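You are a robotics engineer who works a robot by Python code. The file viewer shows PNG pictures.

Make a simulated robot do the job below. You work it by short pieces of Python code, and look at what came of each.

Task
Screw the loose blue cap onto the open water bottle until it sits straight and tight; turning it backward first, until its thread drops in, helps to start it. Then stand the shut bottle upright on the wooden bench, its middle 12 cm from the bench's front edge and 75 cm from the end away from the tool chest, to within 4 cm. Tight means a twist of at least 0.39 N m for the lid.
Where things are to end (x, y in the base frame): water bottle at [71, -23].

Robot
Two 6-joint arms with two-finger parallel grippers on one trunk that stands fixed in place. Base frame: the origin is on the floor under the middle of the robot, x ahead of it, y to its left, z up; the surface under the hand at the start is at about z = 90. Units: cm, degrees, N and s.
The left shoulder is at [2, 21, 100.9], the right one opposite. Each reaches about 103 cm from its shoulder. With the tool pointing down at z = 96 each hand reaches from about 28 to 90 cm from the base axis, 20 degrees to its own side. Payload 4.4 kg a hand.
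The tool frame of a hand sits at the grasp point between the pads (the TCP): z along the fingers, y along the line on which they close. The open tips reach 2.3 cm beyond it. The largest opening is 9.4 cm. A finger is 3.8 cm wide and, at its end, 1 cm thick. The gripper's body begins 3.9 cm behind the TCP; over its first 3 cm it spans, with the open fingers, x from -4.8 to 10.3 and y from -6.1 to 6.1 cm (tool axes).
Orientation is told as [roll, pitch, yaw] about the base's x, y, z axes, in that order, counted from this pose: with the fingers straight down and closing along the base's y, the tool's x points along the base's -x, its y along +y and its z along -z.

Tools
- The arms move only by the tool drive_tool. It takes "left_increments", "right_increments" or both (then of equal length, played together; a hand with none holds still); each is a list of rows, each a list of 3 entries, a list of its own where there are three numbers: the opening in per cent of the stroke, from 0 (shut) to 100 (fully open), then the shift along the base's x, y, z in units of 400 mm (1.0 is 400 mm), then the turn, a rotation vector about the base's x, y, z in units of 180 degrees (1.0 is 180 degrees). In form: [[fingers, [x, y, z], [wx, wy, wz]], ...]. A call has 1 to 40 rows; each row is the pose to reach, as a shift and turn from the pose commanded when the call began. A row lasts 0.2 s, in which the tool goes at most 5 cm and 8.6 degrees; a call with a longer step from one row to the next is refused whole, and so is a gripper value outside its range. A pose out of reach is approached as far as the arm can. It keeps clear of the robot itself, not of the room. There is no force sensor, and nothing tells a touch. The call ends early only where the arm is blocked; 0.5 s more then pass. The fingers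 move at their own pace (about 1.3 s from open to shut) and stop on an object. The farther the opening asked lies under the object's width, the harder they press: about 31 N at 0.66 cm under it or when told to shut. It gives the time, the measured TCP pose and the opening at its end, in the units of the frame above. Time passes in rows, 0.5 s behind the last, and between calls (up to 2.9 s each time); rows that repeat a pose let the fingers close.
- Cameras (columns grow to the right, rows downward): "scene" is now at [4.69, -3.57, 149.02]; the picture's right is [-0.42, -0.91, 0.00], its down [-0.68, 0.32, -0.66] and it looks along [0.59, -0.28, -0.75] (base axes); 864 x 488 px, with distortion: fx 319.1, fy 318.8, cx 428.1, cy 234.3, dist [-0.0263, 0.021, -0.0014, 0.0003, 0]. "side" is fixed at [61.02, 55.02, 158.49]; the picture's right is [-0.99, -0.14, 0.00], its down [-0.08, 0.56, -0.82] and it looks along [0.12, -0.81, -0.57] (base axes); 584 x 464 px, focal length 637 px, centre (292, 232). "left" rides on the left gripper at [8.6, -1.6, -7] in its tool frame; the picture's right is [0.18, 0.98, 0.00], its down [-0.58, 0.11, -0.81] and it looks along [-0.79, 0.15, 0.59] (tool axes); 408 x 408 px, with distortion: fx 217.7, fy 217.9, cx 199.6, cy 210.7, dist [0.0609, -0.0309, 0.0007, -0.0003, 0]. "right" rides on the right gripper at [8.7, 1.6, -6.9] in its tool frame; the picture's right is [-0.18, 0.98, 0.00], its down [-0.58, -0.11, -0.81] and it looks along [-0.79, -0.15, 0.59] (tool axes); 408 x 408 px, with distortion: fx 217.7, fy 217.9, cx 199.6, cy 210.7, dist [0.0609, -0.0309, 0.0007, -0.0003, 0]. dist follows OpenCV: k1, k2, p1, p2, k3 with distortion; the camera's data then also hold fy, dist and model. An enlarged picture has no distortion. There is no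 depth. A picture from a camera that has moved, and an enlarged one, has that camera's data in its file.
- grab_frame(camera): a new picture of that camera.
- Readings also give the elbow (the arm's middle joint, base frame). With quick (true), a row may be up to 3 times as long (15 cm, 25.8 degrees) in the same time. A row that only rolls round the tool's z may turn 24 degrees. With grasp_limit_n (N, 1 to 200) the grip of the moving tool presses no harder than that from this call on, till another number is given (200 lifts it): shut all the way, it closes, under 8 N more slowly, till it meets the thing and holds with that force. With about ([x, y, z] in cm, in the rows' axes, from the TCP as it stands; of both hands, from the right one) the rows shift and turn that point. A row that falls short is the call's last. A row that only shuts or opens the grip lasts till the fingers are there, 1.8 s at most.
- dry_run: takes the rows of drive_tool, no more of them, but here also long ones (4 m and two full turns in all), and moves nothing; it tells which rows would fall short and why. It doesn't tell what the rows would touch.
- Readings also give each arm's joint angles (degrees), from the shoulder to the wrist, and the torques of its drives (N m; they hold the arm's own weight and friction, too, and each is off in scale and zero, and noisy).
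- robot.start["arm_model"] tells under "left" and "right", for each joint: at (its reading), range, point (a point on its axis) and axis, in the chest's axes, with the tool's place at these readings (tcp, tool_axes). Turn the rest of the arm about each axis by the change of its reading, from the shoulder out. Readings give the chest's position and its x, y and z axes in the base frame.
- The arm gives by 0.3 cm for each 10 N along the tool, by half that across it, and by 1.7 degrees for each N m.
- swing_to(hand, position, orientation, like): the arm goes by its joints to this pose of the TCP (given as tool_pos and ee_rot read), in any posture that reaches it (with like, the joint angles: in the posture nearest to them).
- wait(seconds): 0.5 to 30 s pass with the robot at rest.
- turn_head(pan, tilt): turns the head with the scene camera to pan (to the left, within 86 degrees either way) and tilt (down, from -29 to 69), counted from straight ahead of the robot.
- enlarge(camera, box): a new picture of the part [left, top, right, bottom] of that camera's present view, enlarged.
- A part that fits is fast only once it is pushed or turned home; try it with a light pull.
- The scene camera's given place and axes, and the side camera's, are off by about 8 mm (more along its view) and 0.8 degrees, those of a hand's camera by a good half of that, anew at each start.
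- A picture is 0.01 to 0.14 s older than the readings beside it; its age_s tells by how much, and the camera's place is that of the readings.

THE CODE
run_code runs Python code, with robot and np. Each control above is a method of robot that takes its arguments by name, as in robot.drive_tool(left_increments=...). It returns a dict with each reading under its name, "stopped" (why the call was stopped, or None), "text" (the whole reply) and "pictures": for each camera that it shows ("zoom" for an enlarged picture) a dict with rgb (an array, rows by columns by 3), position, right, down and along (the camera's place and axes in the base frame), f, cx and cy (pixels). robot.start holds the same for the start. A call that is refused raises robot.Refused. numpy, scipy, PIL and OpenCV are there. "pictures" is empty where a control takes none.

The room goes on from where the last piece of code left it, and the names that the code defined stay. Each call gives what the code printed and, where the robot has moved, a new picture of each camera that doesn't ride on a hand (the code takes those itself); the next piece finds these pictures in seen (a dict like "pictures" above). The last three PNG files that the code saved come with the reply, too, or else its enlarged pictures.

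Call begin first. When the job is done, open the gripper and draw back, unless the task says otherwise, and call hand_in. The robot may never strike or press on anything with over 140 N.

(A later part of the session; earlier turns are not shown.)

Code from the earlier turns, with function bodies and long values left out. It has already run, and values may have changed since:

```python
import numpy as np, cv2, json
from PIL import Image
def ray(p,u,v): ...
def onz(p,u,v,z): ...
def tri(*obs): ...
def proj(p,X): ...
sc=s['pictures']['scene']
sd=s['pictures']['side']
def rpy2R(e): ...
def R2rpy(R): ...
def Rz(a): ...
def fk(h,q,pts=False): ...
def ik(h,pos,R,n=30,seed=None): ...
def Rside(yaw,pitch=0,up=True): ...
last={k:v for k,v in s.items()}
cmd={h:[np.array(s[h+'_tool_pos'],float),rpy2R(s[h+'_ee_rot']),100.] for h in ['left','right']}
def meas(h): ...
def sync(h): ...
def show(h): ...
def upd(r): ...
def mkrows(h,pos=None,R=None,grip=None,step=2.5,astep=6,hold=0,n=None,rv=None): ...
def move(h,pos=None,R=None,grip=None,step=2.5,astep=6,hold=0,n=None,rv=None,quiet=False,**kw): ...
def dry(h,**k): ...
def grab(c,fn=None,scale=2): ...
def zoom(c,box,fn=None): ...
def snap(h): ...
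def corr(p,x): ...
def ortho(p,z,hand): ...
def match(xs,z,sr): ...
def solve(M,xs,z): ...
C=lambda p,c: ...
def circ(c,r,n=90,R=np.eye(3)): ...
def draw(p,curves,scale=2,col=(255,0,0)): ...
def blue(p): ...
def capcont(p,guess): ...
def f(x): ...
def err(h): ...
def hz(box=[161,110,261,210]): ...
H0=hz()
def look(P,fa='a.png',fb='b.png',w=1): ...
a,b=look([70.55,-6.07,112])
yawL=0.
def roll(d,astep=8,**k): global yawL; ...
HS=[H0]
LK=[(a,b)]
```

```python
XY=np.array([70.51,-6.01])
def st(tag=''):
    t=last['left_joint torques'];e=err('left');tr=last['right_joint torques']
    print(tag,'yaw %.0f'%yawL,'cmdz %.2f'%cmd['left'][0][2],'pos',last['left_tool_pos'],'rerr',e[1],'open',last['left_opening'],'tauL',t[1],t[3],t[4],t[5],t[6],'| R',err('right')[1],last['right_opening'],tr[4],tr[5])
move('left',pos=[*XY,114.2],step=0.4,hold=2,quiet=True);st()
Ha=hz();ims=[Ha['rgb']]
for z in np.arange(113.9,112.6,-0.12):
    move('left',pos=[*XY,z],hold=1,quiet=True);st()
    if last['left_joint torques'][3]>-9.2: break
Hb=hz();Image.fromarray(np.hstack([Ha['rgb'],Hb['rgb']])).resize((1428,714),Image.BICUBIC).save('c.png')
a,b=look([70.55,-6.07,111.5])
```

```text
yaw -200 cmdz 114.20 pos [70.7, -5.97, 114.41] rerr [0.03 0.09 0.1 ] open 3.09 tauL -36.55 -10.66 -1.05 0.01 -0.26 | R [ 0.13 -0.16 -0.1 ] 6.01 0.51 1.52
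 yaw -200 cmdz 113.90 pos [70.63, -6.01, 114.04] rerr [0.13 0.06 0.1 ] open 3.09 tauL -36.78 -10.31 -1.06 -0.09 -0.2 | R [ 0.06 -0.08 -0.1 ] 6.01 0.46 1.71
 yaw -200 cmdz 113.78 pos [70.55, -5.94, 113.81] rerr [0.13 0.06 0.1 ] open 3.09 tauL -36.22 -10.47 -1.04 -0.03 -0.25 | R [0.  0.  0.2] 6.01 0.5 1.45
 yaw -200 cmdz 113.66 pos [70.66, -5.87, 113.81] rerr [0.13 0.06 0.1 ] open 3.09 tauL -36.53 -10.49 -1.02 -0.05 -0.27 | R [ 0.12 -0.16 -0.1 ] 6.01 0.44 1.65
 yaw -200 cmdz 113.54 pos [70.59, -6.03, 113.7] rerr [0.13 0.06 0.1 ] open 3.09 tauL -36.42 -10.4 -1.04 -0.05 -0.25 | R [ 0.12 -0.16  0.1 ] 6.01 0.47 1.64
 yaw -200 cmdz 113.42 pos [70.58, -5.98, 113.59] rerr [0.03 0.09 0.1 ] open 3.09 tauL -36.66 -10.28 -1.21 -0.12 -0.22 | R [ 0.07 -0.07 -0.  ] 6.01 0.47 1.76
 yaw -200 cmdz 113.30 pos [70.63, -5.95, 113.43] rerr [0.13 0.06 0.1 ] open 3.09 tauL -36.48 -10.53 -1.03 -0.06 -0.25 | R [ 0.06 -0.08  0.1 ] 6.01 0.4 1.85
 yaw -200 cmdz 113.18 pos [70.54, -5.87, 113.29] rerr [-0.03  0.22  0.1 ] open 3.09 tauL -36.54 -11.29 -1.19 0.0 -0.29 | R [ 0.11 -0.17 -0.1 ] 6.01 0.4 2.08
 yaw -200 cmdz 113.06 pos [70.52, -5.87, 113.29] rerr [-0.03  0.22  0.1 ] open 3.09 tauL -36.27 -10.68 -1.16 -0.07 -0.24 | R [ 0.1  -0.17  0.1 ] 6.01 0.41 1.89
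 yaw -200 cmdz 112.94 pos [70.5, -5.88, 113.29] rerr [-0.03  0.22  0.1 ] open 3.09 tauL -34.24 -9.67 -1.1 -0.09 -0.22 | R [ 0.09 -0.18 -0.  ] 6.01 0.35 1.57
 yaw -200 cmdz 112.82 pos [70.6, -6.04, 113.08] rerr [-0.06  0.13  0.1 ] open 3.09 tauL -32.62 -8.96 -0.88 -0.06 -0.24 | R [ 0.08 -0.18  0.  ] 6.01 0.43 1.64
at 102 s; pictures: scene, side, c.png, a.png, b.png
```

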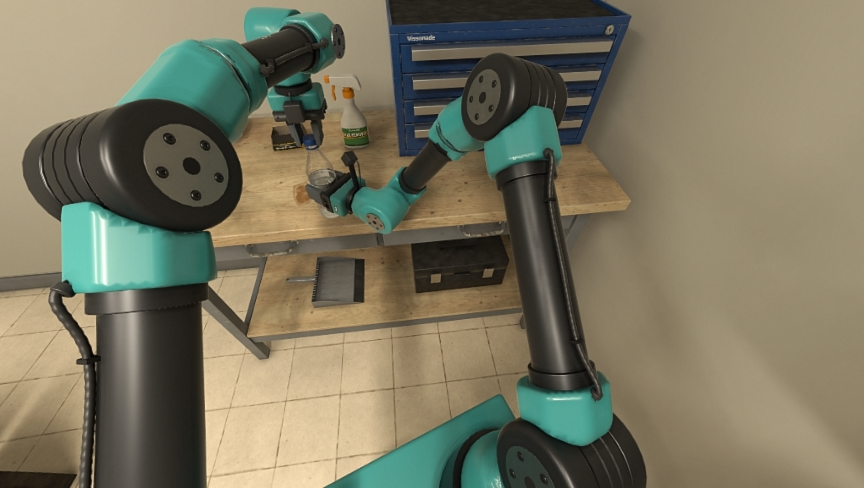

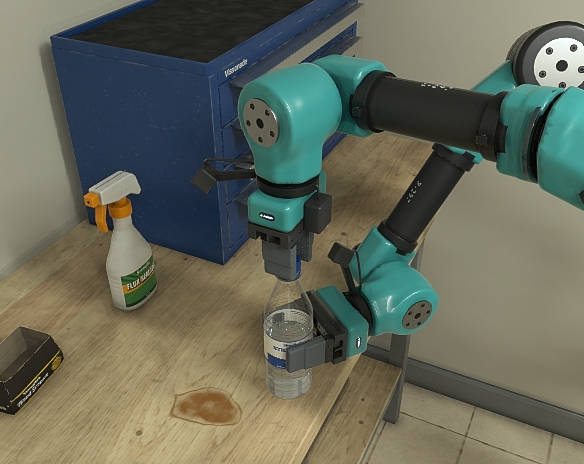

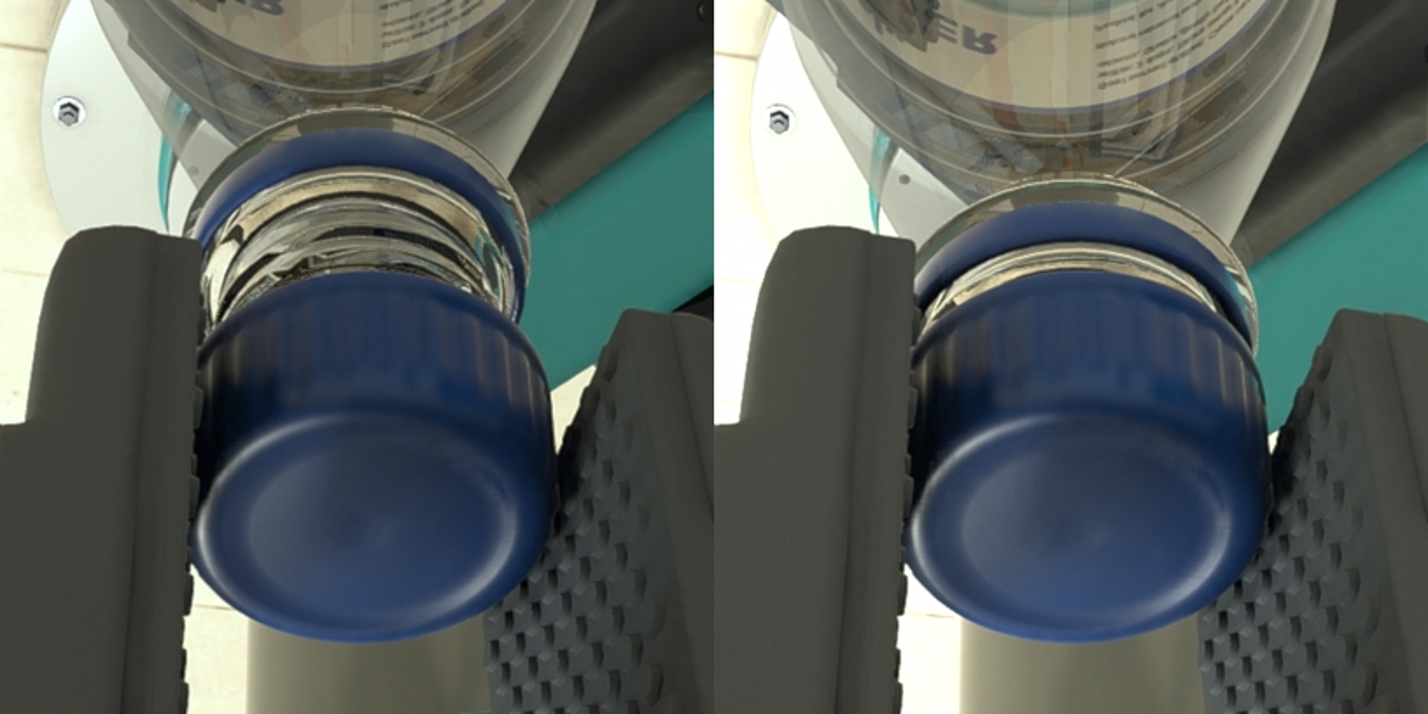

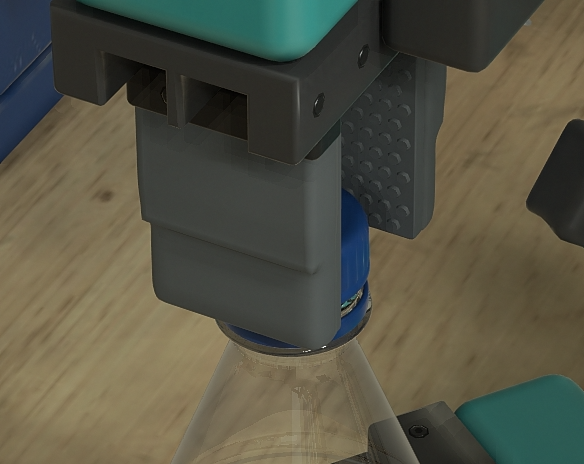

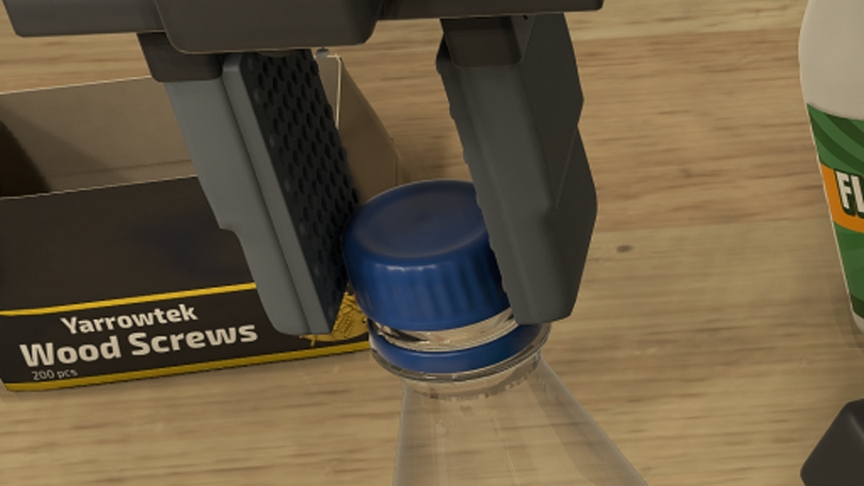

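```python
def gap(p):
    a=p['rgb'][:,200:222].astype(float).mean(1);bl=(a[:,2]-a[:,0])/(a.sum(1)+20)
    m=bl>0.08;runs=[];i=0
    while i<len(m):
        if m[i]:
            j=i
            while j<len(m) and m[j]: j+=1
            if j-i>4: runs.append((i,j))
            i=j
        else: i+=1
    return runs[:3]
log=[]
def rec():
    p=hz();log.append((yawL,p));st(str(gap(p)))
def montage(items,fn='c.png',cols=6):
    T=[]
    for y,p in items:
        t=p['rgb'][70:250,90:340].copy();cv2.putText(t,'%.0f'%y,(3,18),0,.6,(255,0,0),2);T.append(t)
    while len(T)%cols: T.append(T[0]*0)
    Image.fromarray(np.vstack([np.hstack(T[i:i+cols]) for i in range(0,len(T),cols)])).save(fn)
rec()
for i in range(11):
    roll(15,astep=5,quiet=True);rec()
    if last['left_joint torques'][3]>-5.5: break
montage(log);a,b=look([70.55,-6.07,111.5])
```

```text
[(117, 138), (155, 368)] yaw -200 cmdz 112.82 pos [70.6, -6.04, 113.08] rerr [-0.06  0.13  0.1 ] open 3.09 tauL -32.62 -8.96 -0.88 -0.06 -0.24 | R [ 0.08 -0.18  0.  ] 6.01 0.43 1.64
[(120, 141), (159, 370)] yaw -185 cmdz 112.82 pos [70.58, -6.05, 113.03] rerr [-0.02 -0.2  -0.9 ] open 3.09 tauL -32.4 -9.12 -0.56 0.1 0.27 | R [ 0.06 -0.19  0.7 ] 6.01 0.83 1.84
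[(126, 148), (166, 269), (304, 408)] yaw -170 cmdz 112.82 pos [70.75, -5.86, 113.17] rerr [ 0.03 -0.2  -0.4 ] open 3.1 tauL -32.96 -8.54 -0.54 -0.06 0.19 | R [-0.01 -0.1   0.6 ] 6.01 0.55 1.74
[(127, 149), (168, 277), (343, 408)] yaw -155 cmdz 112.82 pos [70.74, -5.84, 113.12] rerr [-0.06 -0.36 -1.1 ] open 3.08 tauL -33.09 -9.07 -0.63 -0.12 0.15 | R [-0. -0.  1.] 6.01 0.85 1.43
[(126, 149), (167, 259), (268, 289)] yaw -140 cmdz 112.82 pos [70.56, -6.01, 113.03] rerr [ 0.2  -0.09 -0.6 ] open 3.1 tauL -34.1 -9.45 -0.56 -0.21 0.13 | R [ 0.1  -0.01  0.9 ] 6.0 0.78 1.5
[(124, 147), (164, 301), (321, 328)] yaw -125 cmdz 112.82 pos [70.51, -6.03, 113.0] rerr [ 0.02 -0.14 -0.8 ] open 3.13 tauL -34.3 -9.44 -0.63 -0.05 0.27 | R [-0.  -0.   0.9] 6.01 1.01 1.63
[(125, 147), (164, 376)] yaw -110 cmdz 112.82 pos [70.53, -5.99, 112.99] rerr [-0.07 -0.19 -0.2 ] open 3.05 tauL -36.15 -10.31 -1.03 0.02 0.25 | R [-0.2   0.04  0.9 ] 6.01 0.96 2.03
[(131, 154), (171, 381)] yaw -95 cmdz 112.82 pos [70.56, -6.0, 112.98] rerr [-0.1   0.01  0.4 ] open 3.09 tauL -34.28 -9.29 -0.68 -0.07 0.09 | R [0.1 0.  0.7] 6.0 0.86 1.77
[(127, 152), (166, 379)] yaw -80 cmdz 112.82 pos [70.55, -6.03, 112.99] rerr [-0.16 -0.23  0.  ] open 3.09 tauL -35.69 -10.67 -0.91 0.23 0.28 | R [-0.09 -0.05  0.9 ] 6.02 0.94 1.78
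[(133, 156), (173, 384)] yaw -65 cmdz 112.82 pos [70.54, -6.04, 112.96] rerr [-0.18 -0.09  0.4 ] open 3.12 tauL -34.33 -9.19 -0.91 -0.15 0.1 | R [-0.  -0.   0.7] 6.02 0.9 2.13
[(132, 155), (171, 383)] yaw -50 cmdz 112.82 pos [70.43, -5.95, 112.91] rerr [-0.09 -0.21  0.3 ] open 3.12 tauL -35.52 -10.17 -0.8 -0.1 0.23 | R [ 0.12 -0.16  0.7 ] 6.02 0.89 1.94
[(130, 152), (170, 381)] yaw -35 cmdz 112.82 pos [70.57, -5.84, 112.96] rerr [-0.03 -0.22  0.1 ] open 3.07 tauL -36.39 -10.34 -0.88 0.11 0.18 | R [-0.06 -0.08  0.7 ] 6.02 1.04 1.94
at 113 s; pictures: scene, side, c.png, a.png, b.png
```

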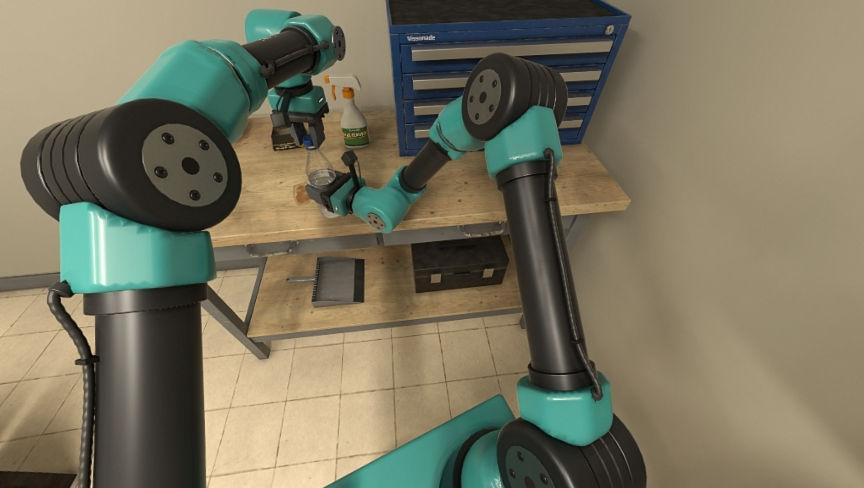

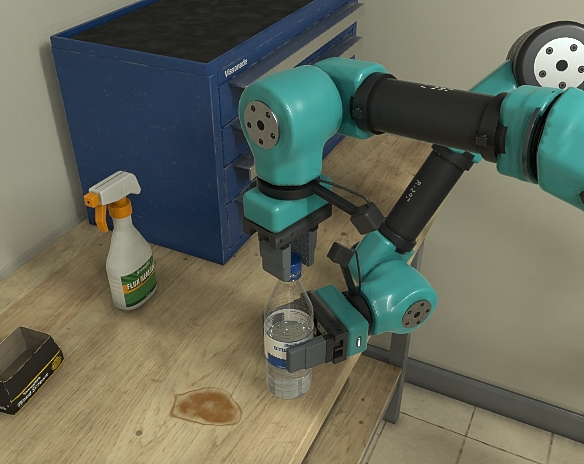

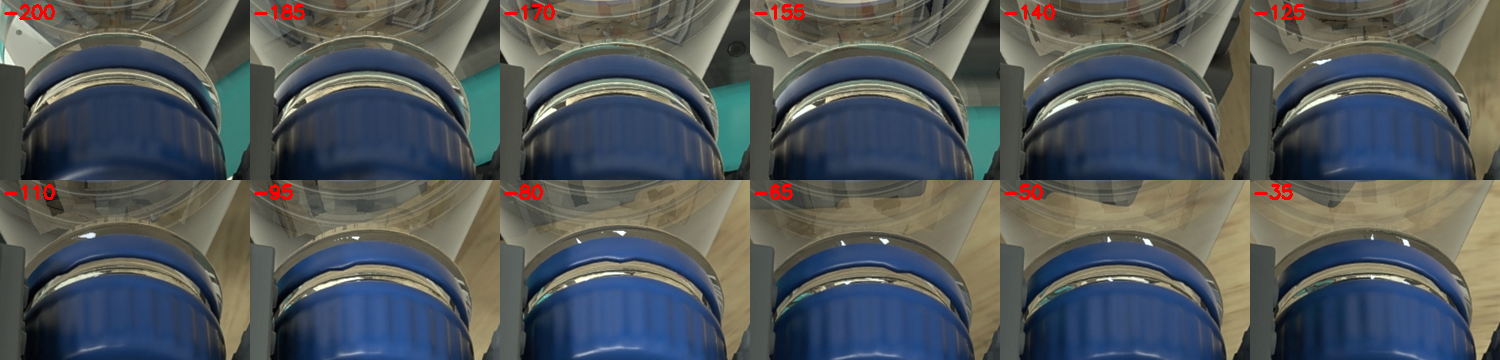

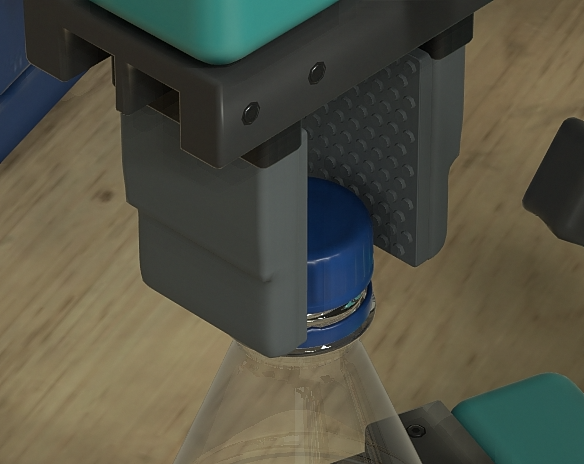

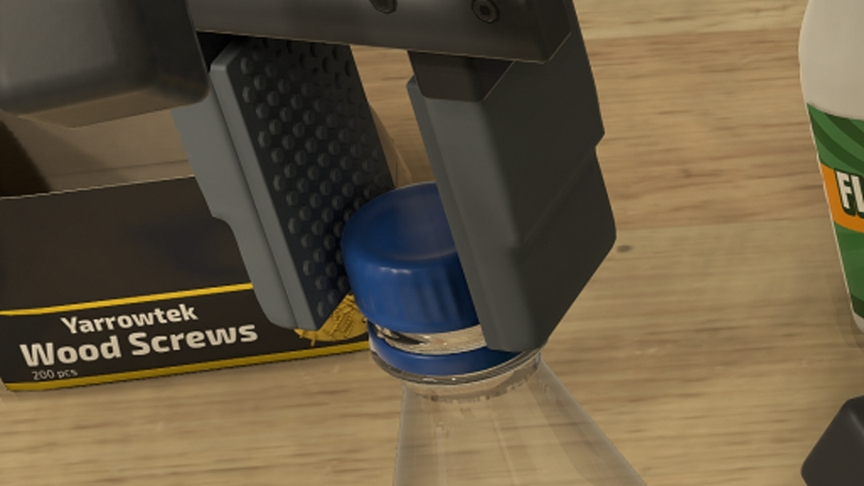

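```python
def ribs():
    u,v=proj(C(sc,'scene'),[70.55,-6.07,111.0])[0];return zoom('scene',[u-36,v-20,u+36,v+20])['rgb'][150:400,300:600]
T=[ribs()];log=[];rec()
for d in [5,-4,-4,-5,-5]:
    roll(d,astep=2.5,quiet=True,hold=1);rec();T.append(ribs())
montage(log);Image.fromarray(np.vstack([np.hstack(T[:3]),np.hstack(T[3:])])).resize((1620,900),Image.BICUBIC).save('b.png')
```

```text
[(130, 152), (170, 381)] yaw -35 cmdz 112.82 pos [70.57, -5.84, 112.96] rerr [-0.03 -0.22  0.1 ] open 3.07 tauL -36.39 -10.34 -0.88 0.11 0.18 | R [-0.06 -0.08  0.7 ] 6.02 1.04 1.94
[(133, 155), (173, 383)] yaw -30 cmdz 112.82 pos [70.56, -5.84, 112.95] rerr [-0.1  -0.17  0.1 ] open 3.09 tauL -36.15 -10.02 -0.93 0.06 0.18 | R [-0.06 -0.08  0.9 ] 6.02 0.98 2.1
[(133, 155), (173, 383)] yaw -34 cmdz 112.82 pos [70.57, -5.85, 112.95] rerr [-0.11 -0.17  0.4 ] open 3.06 tauL -35.61 -10.59 -0.99 0.08 -0.29 | R [ 0.1   0.01 -0.2 ] 6.02 0.53 2.14
[(133, 156), (173, 383)] yaw -38 cmdz 112.82 pos [70.57, -5.85, 112.94] rerr [-0.12 -0.16  0.2 ] open 3.06 tauL -35.78 -10.63 -1.06 0.1 -0.32 | R [-0.   0.   0.1] 6.02 0.54 2.16
[(133, 156), (173, 382)] yaw -43 cmdz 112.82 pos [70.58, -5.85, 112.94] rerr [-0.14 -0.15 -0.  ] open 3.06 tauL -35.68 -10.61 -1.04 0.08 -0.29 | R [-0. -0. -0.] 6.02 0.62 2.27
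[(134, 157), (173, 383)] yaw -48 cmdz 112.82 pos [70.58, -5.85, 112.93] rerr [-0.07 -0.07  0.1 ] open 3.06 tauL -35.92 -10.56 -1.06 0.03 -0.28 | R [-0. -0.  0.] 6.02 0.57 2.3
at 117 s; pictures: scene, side, c.png, b.png
```

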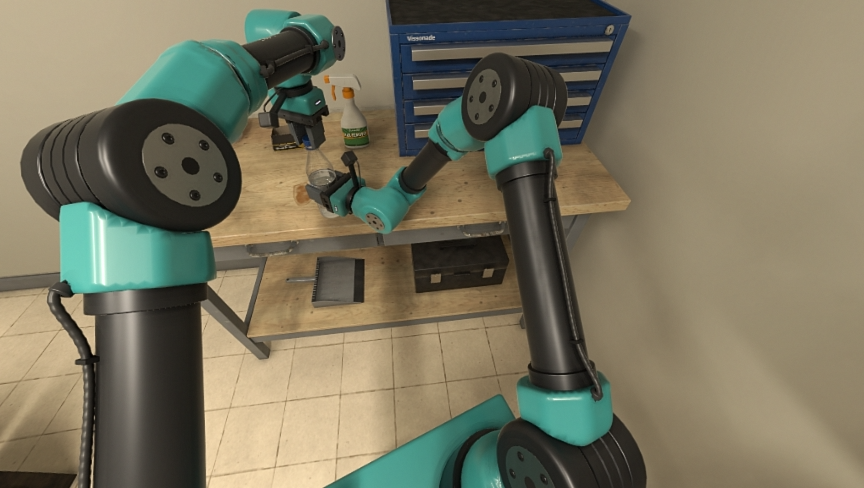

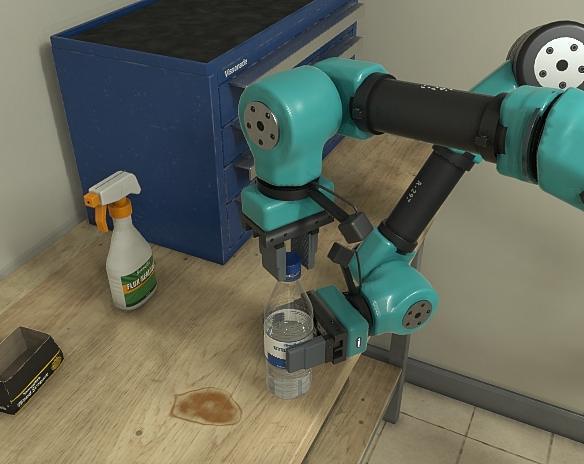

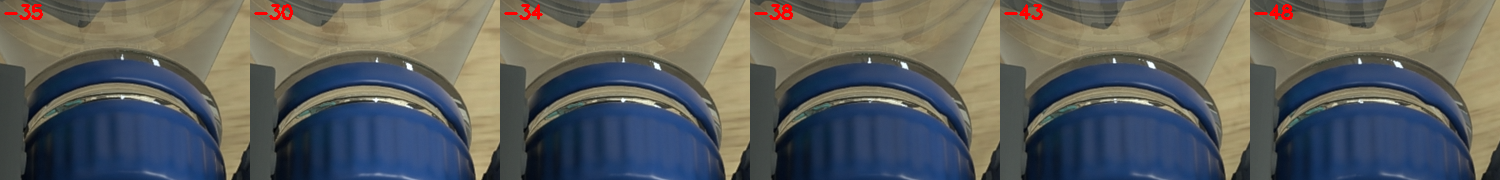

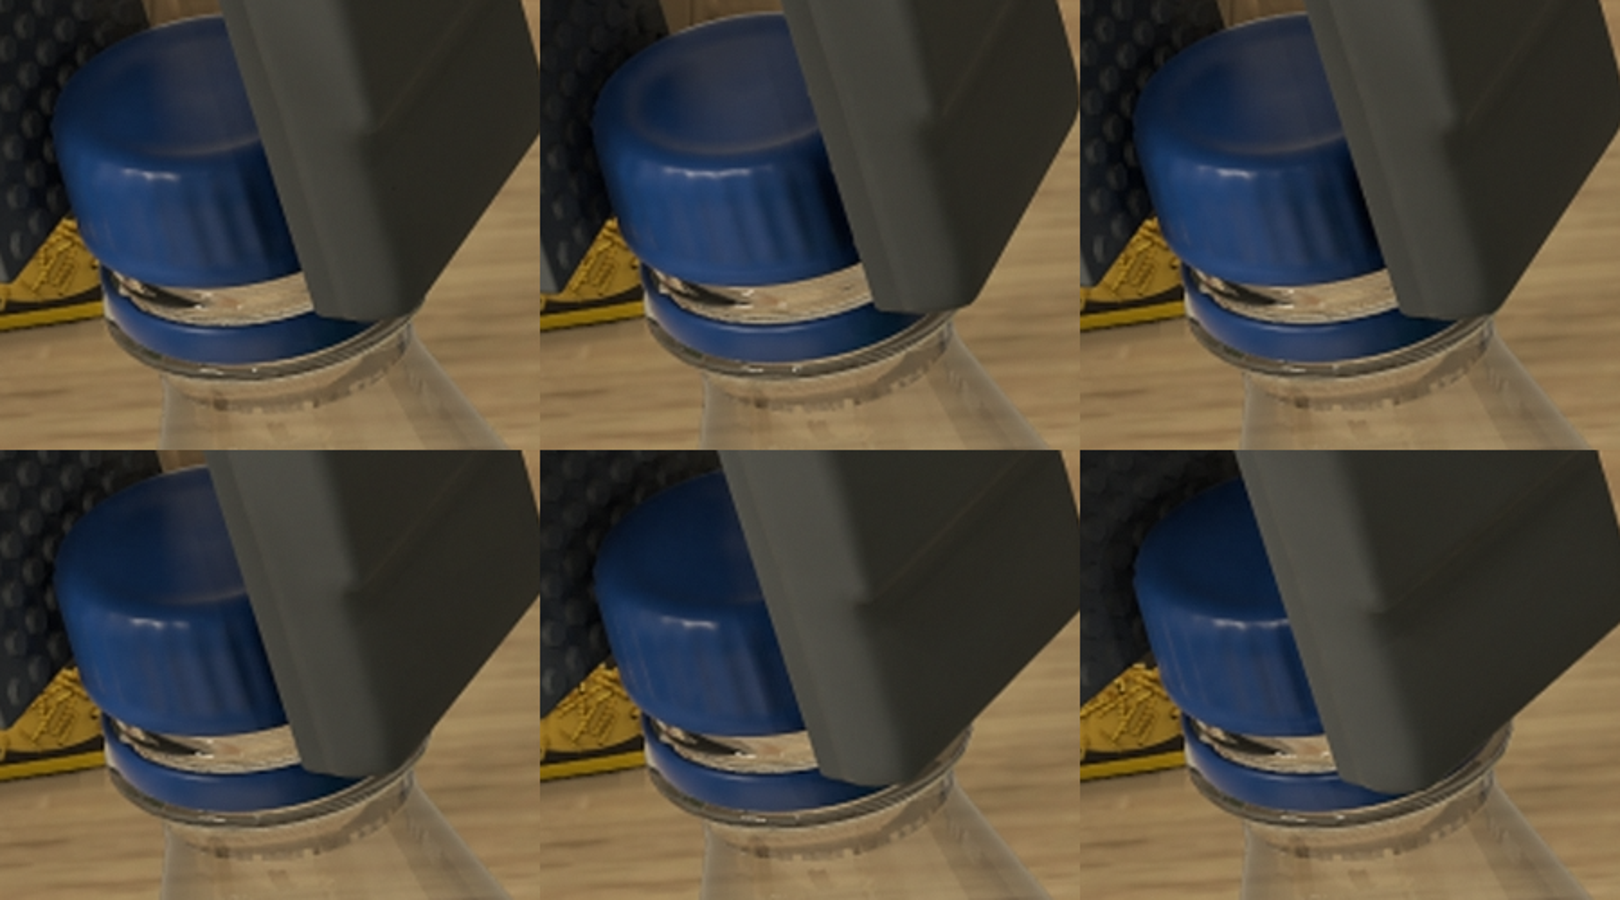

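```python
log=[]
def screw(n,d=-15,lim=-0.55,dz=-0.012):
    for i in range(n):
        if last['left_joint angles'][6]+d<-168: print('wrist end');break
        t4=last['left_joint torques'][3];k=dz+(-0.02 if t4<-10.6 else 0.02 if t4>-9 else 0)
        roll(d,astep=5,quiet=True,pos=cmd['left'][0]+[0,0,k]);rec()
        if last['left_joint torques'][6]<lim: print('twist rose');break
screw(10)
montage(log);a,b=look([70.55,-6.07,111.5])
```

```text
[(134, 158), (173, 384)] yaw -63 cmdz 112.81 pos [70.58, -5.85, 112.92] rerr [-0.18 -0.09  0.1 ] open 3.06 tauL -35.94 -10.56 -1.03 0.0 -0.29 | R [-0.  0.  0.] 6.02 0.51 2.27
[(135, 160), (173, 384), (401, 408)] yaw -78 cmdz 112.80 pos [70.45, -6.07, 112.89] rerr [-0.15 -0.24  0.1 ] open 3.06 tauL -36.37 -10.24 -1.1 0.05 -0.22 | R [0.06 0.08 0.1 ] 6.02 0.6 2.42
[(136, 159), (173, 383)] yaw -93 cmdz 112.78 pos [70.47, -6.08, 112.87] rerr [-0.2  -0.09  0.1 ] open 3.06 tauL -35.98 -10.48 -1.05 0.07 -0.26 | R [-0.  -0.  -0.1] 6.02 0.61 2.19
[(136, 159), (173, 382)] yaw -108 cmdz 112.77 pos [70.49, -6.09, 112.86] rerr [-0.1   0.03  0.2 ] open 3.06 tauL -36.33 -10.49 -1.05 -0.02 -0.19 | R [ 0.02 -0.1  -0.1 ] 6.02 0.4 1.59
[(136, 160), (173, 309), (367, 380)] yaw -123 cmdz 112.76 pos [70.5, -6.08, 112.84] rerr [-0.08  0.05 -0.  ] open 3.06 tauL -35.89 -10.66 -1.05 0.03 -0.29 | R [0.03 0.1  0.  ] 6.02 0.41 2.16
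[(137, 160), (173, 263), (275, 291)] yaw -138 cmdz 112.73 pos [70.58, -6.04, 112.68] rerr [0.  0.  0.3] open 3.06 tauL -36.07 -10.56 -1.06 -0.01 -0.23 | R [-0.  0.  0.] 6.02 0.55 2.13
[(138, 161), (173, 273), (357, 384)] yaw -153 cmdz 112.72 pos [70.59, -6.04, 112.67] rerr [0.04 0.13 0.1 ] open 3.06 tauL -36.33 -11.1 -1.06 0.03 -0.3 | R [-0.09 -0.04 -0.2 ] 6.02 0.43 2.2
[(138, 161), (173, 273), (325, 404)] yaw -168 cmdz 112.68 pos [70.55, -6.03, 112.65] rerr [-0.08 -0.12 -0.  ] open 3.06 tauL -36.84 -10.29 -1.03 -0.02 -0.3 | R [-0.06 -0.19 -0.1 ] 6.02 0.52 2.1
[(140, 162), (173, 263), (264, 384)] yaw -183 cmdz 112.67 pos [70.57, -6.04, 112.65] rerr [ 0.01  0.1  -0.  ] open 3.06 tauL -37.47 -11.54 -1.19 0.08 -0.29 | R [-0.02 -0.1   0.  ] 6.02 0.5 2.14
[(141, 163), (173, 385)] yaw -198 cmdz 112.64 pos [70.63, -6.03, 112.82] rerr [ 0.06  0.19 -0.  ] open 3.06 tauL -36.06 -10.85 -1.07 -0.03 -0.25 | R [ 0. -0.  0.] 6.02 0.53 2.05
at 126 s; pictures: scene, side, c.png, a.png, b.png
```

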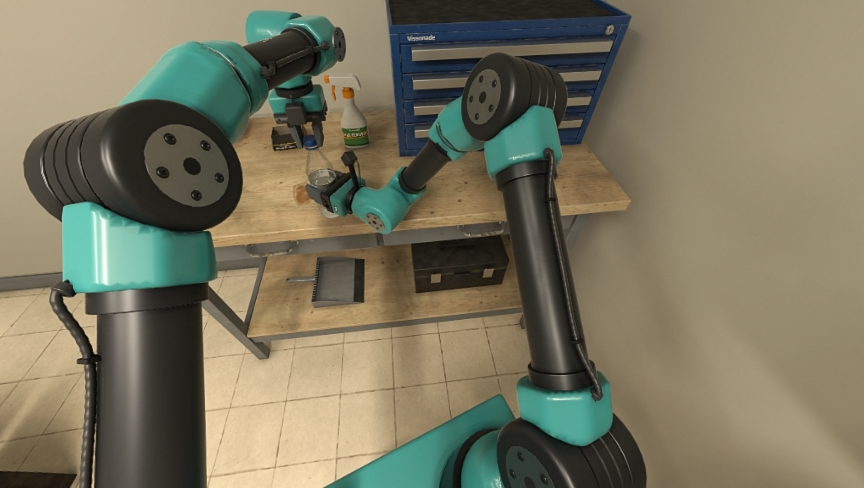

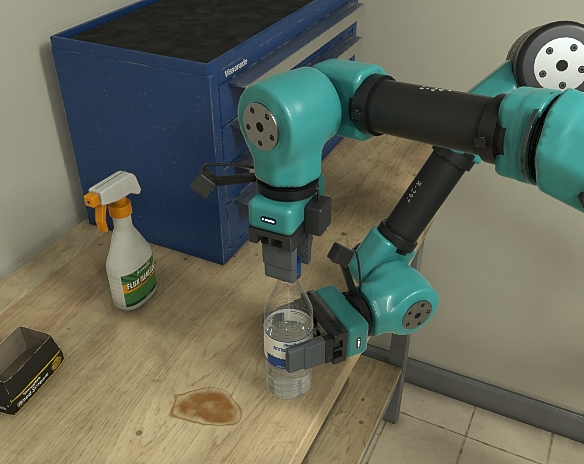

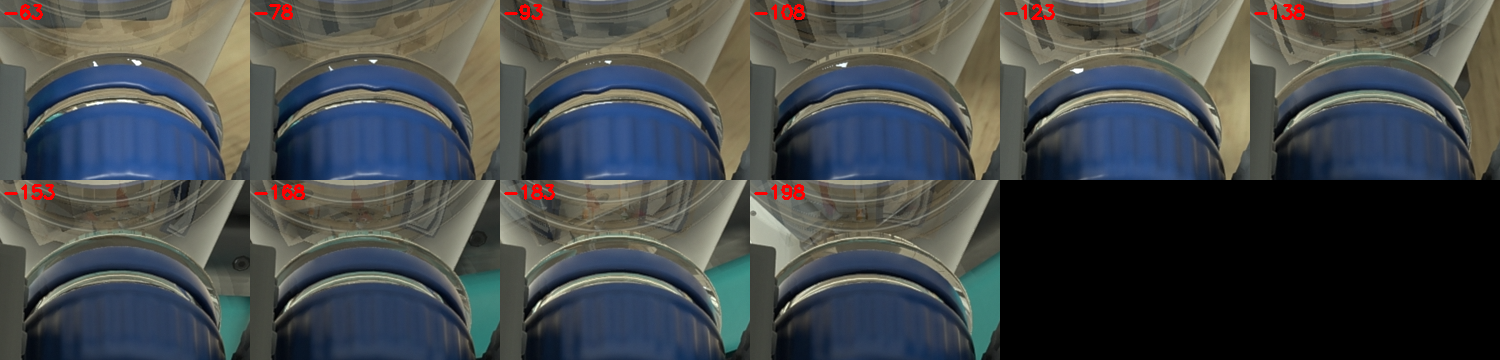

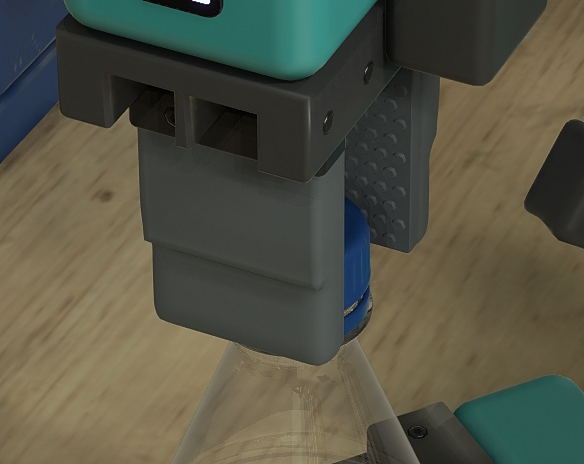

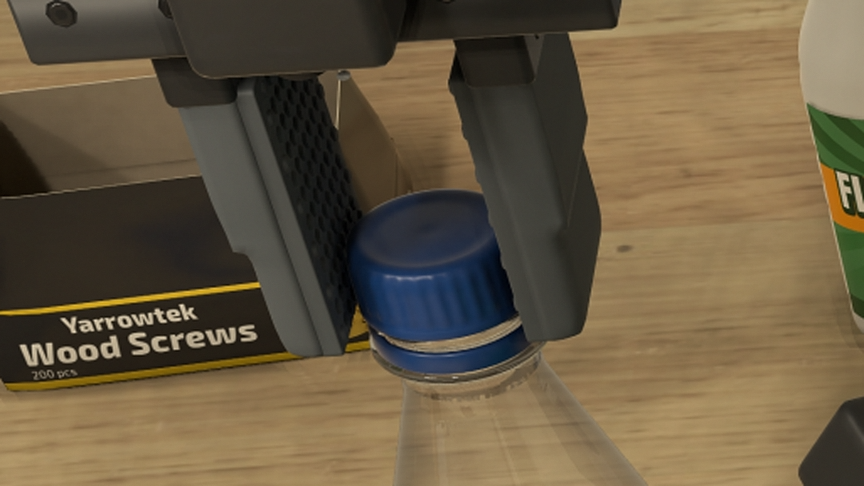

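```python
move('left',grip=49,hold=2,quiet=True)
move('left',pos=[*XY,113.3],quiet=True)
roll(144,astep=12,quiet=True);roll(144,astep=12,quiet=True)
move('left',pos=[*XY,112.8],hold=2)
move('right',grip=0,hold=2,grasp_limit_n=20)
log=[];rec()
move('left',grip=0,hold=4,grasp_limit_n=8,quiet=True);rec()
move('left',grip=0,hold=3,grasp_limit_n=200,quiet=True);rec()
Image.fromarray(np.hstack([p['rgb'] for y,p in log])).save('c.png');a,b=look([70.55,-6.07,111.5])
Rq0=grab('right')
```

```text
left t 134.1 pos [70.58, -5.95, 113.0] rot [0.1, 0.1, 90.1] open 4.55 | cmd [ 70.51  -6.01 112.8 ] [ 0.  0. 90.] 
   q [-32.3, 53.1, 0.0, 55.5, -16.8, 82.7, 126.2] tau [-12.56, -36.61, -0.22, -10.68, -1.02, 0.03, -0.27] stopped None
right t 134.8 pos [70.31, -6.15, 98.64] rot [51.9, 90.1, -93.2] open 5.94 | cmd [70.3  -6.12 98.7 ] [145.  90.   0.] 
   q [1.7, 46.4, 0.0, 105.2, 137.4, 56.3, 2.5] tau [-8.5, -42.71, 0.55, -8.78, 0.5, 2.02, -0.08] stopped None
[(126, 146), (155, 237), (242, 247)] yaw 90 cmdz 112.80 pos [70.57, -5.96, 113.02] rerr [-0.1  0.1  0.1] open 4.55 tauL -36.09 -10.45 -1.02 0.0 -0.24 | R [ 0.1  -0.01 -0.1 ] 5.94 0.5 2.02
[(127, 146), (155, 237), (353, 360)] yaw 90 cmdz 112.80 pos [70.57, -5.96, 113.02] rerr [-0.1  0.1  0.1] open 3.1 tauL -36.05 -10.37 -1.02 -0.04 -0.24 | R [-0. -0. -0.] 5.94 0.41 1.85
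[(127, 146), (155, 237), (353, 360)] yaw 90 cmdz 112.80 pos [70.57, -5.96, 113.02] rerr [-0.1  0.1  0.1] open 3.03 tauL -36.14 -10.36 -1.0 0.02 -0.26 | R [-0.   0.  -0.2] 5.94 0.52 1.87
at 138 s; pictures: scene, side, c.png, a.png, b.png
```

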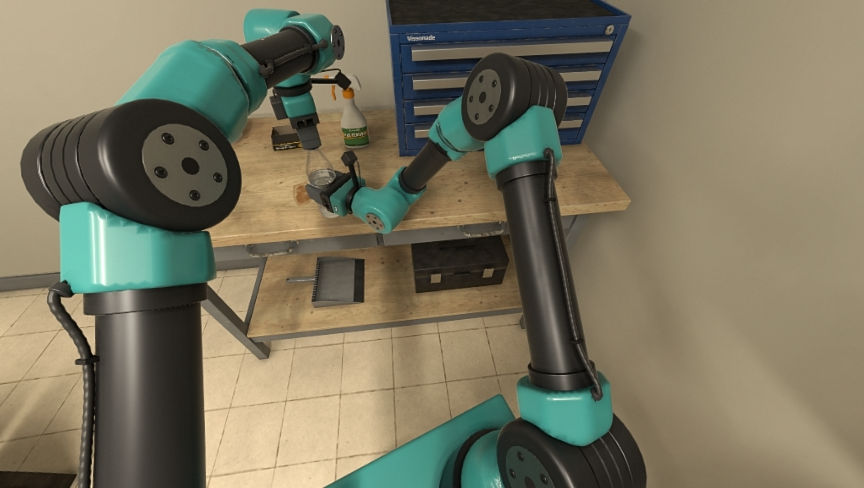

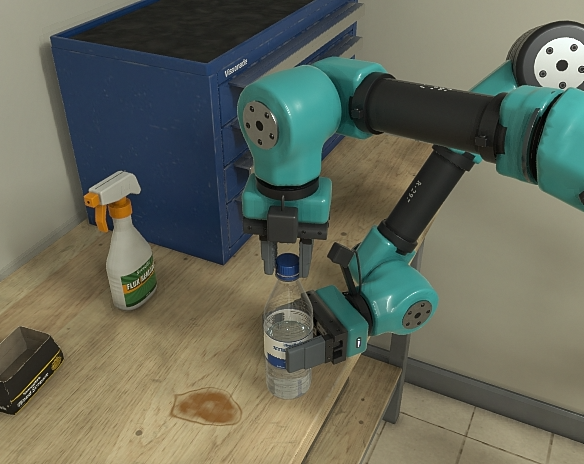

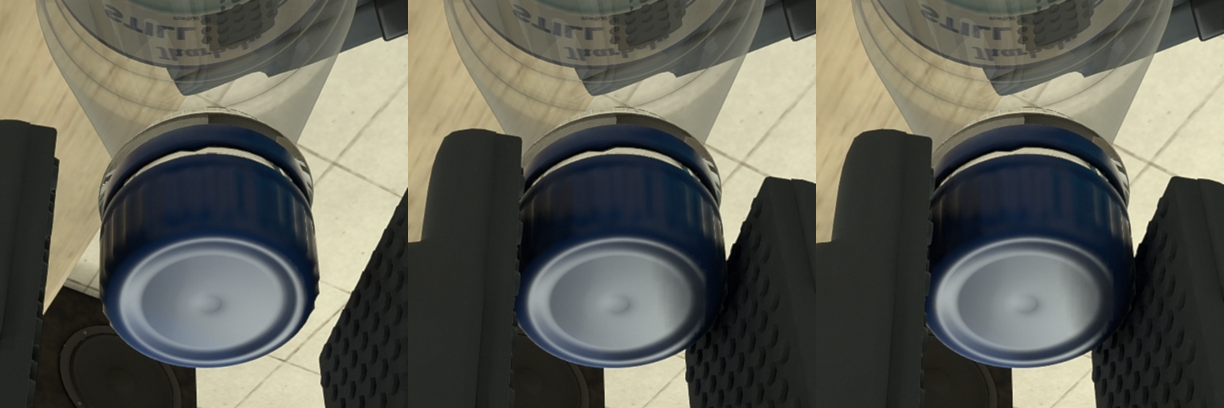

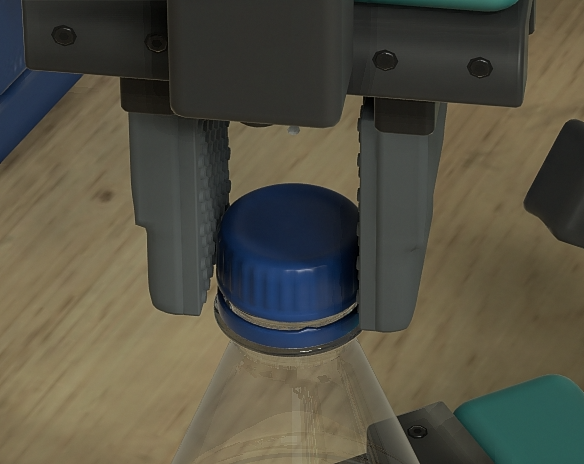

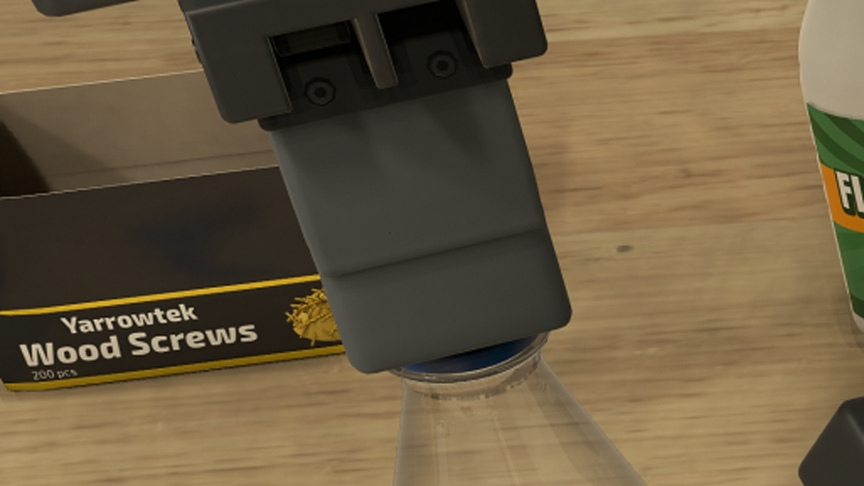

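```python
log=[]
screw(24,d=-10,lim=-0.42,dz=-0.008)
montage(log);a,b=look([70.55,-6.07,111.5])
```

```text
[(126, 146), (155, 239), (241, 250)] yaw 80 cmdz 112.79 pos [70.51, -5.91, 112.96] rerr [-0.  -0.   0.1] open 3.03 tauL -35.38 -10.52 -0.67 -0.03 -0.29 | R [ 0.16 -0.12  0.  ] 5.94 0.47 1.61
[(126, 146), (155, 244), (248, 367)] yaw 70 cmdz 112.78 pos [70.53, -5.87, 112.94] rerr [ 0.09 -0.03 -0.  ] open 3.03 tauL -35.37 -10.57 -0.7 0.05 -0.27 | R [ 0.06 -0.08  0.1 ] 5.94 0.35 2.16
[(126, 146), (155, 366)] yaw 60 cmdz 112.78 pos [70.47, -5.82, 113.0] rerr [-0.  -0.   0.3] open 3.03 tauL -34.36 -9.38 -0.62 -0.06 -0.22 | R [ 0.  -0.1 -0.1] 5.94 0.36 1.98
[(126, 146), (155, 366)] yaw 50 cmdz 112.77 pos [70.46, -5.84, 112.99] rerr [ 0.08 -0.06 -0.  ] open 3.03 tauL -33.61 -9.6 -0.52 0.21 -0.28 | R [ 0.02 -0.1   0.  ] 5.94 0.54 1.77
[(126, 147), (155, 365)] yaw 40 cmdz 112.76 pos [70.46, -5.87, 112.98] rerr [-0.01 -0.14 -0.  ] open 3.03 tauL -33.41 -9.52 -0.47 0.1 -0.28 | R [ 0.14 -0.27 -0.1 ] 5.94 0.52 1.85
[(126, 147), (155, 295), (303, 321)] yaw 30 cmdz 112.75 pos [70.66, -6.04, 112.98] rerr [ 0.24 -0.21  0.5 ] open 3.03 tauL -33.69 -9.38 -0.54 0.1 -0.22 | R [ 0.23 -0.33 -0.  ] 5.94 0.51 1.61
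[(127, 148), (155, 291), (309, 316)] yaw 20 cmdz 112.74 pos [70.54, -5.86, 112.97] rerr [ 0.1  -0.28 -0.  ] open 3.03 tauL -33.41 -9.01 -0.4 0.21 -0.2 | R [ 0.08 -0.29  0.1 ] 5.94 0.5 1.63
[(127, 149), (155, 317), (350, 363)] yaw 10 cmdz 112.74 pos [70.57, -5.9, 112.95] rerr [ 0.15 -0.28  0.1 ] open 3.03 tauL -33.47 -9.2 -0.25 0.17 -0.39 | R [ 0.11 -0.28 -0.2 ] 5.94 0.73 1.42
[(128, 150), (155, 340), (351, 363)] yaw 0 cmdz 112.73 pos [70.67, -6.02, 112.82] rerr [ 0.1 -0.2  0.9] open 3.03 tauL -33.49 -9.4 -0.6 0.28 -0.6 | R [-0.01 -0.2  -0.4 ] 5.94 0.43 1.94
twist rose
at 145 s; pictures: scene, side, c.png, a.png, b.png
```

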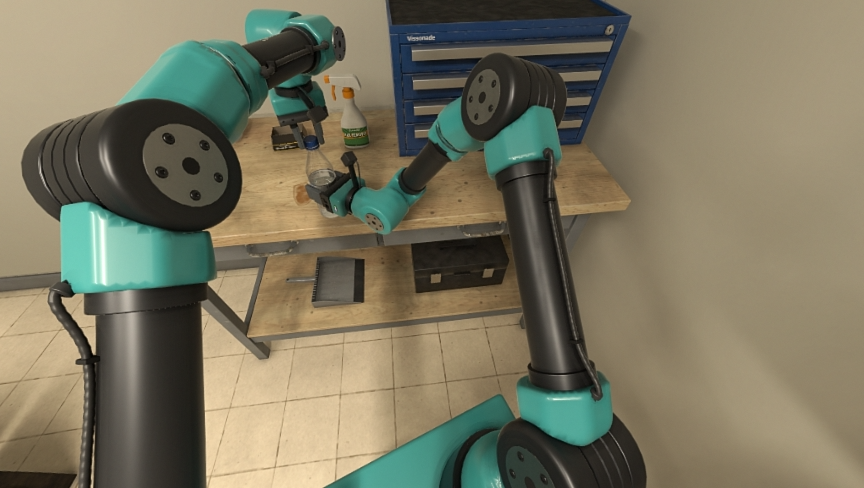

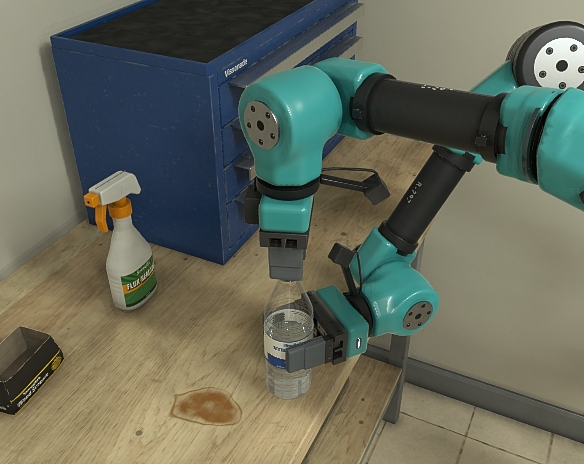

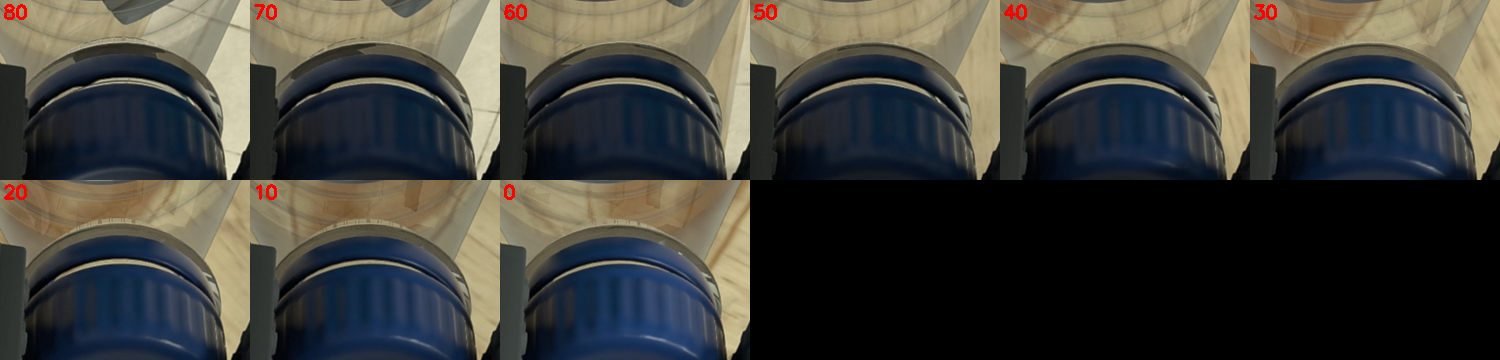

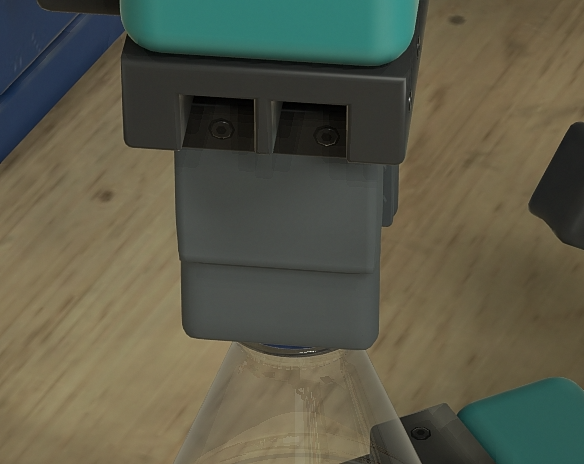

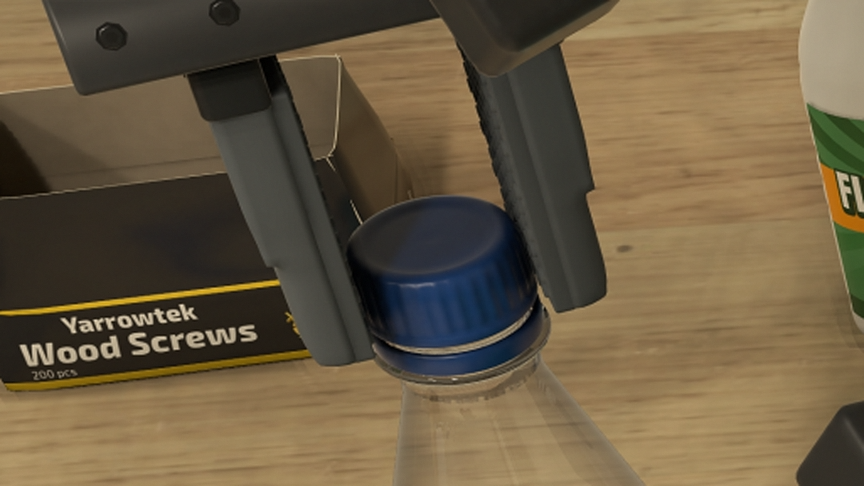

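```python
log=[]
for i in range(8):
    roll(-3,astep=1.5,quiet=True,hold=1);rec()
    if last['left_joint torques'][6]<-0.84: break
Rq1=grab('right')
Image.fromarray(np.hstack([Rq0['rgb'],Rq1['rgb']])).resize((1428,714),Image.BICUBIC).save('r.png')
montage(log);a,b=look([70.55,-6.07,111.5],None,'b.png')
```

```text
[(128, 150), (155, 364)] yaw -3 cmdz 112.73 pos [70.71, -6.02, 112.81] rerr [ 0.1 -0.1  0.9] open 3.03 tauL -33.27 -9.18 -0.64 0.26 -0.7 | R [-0.03 -0.09 -0.7 ] 5.94 0.38 1.87
[(128, 150), (155, 365)] yaw -6 cmdz 112.73 pos [70.65, -6.06, 112.82] rerr [ 0.07 -0.31  1.  ] open 3.03 tauL -34.11 -8.69 -0.58 0.26 -0.77 | R [ 0.01 -0.3  -0.9 ] 5.94 0.5 1.69
[(128, 150), (155, 366)] yaw -9 cmdz 112.73 pos [70.63, -6.01, 112.82] rerr [ 0.06 -0.31  1.3 ] open 3.03 tauL -35.5 -9.78 -0.91 0.65 -0.86 | R [-0.16 -0.26 -0.9 ] 5.94 0.4 1.61
at 148 s; pictures: scene, side, r.png, c.png, b.png
```

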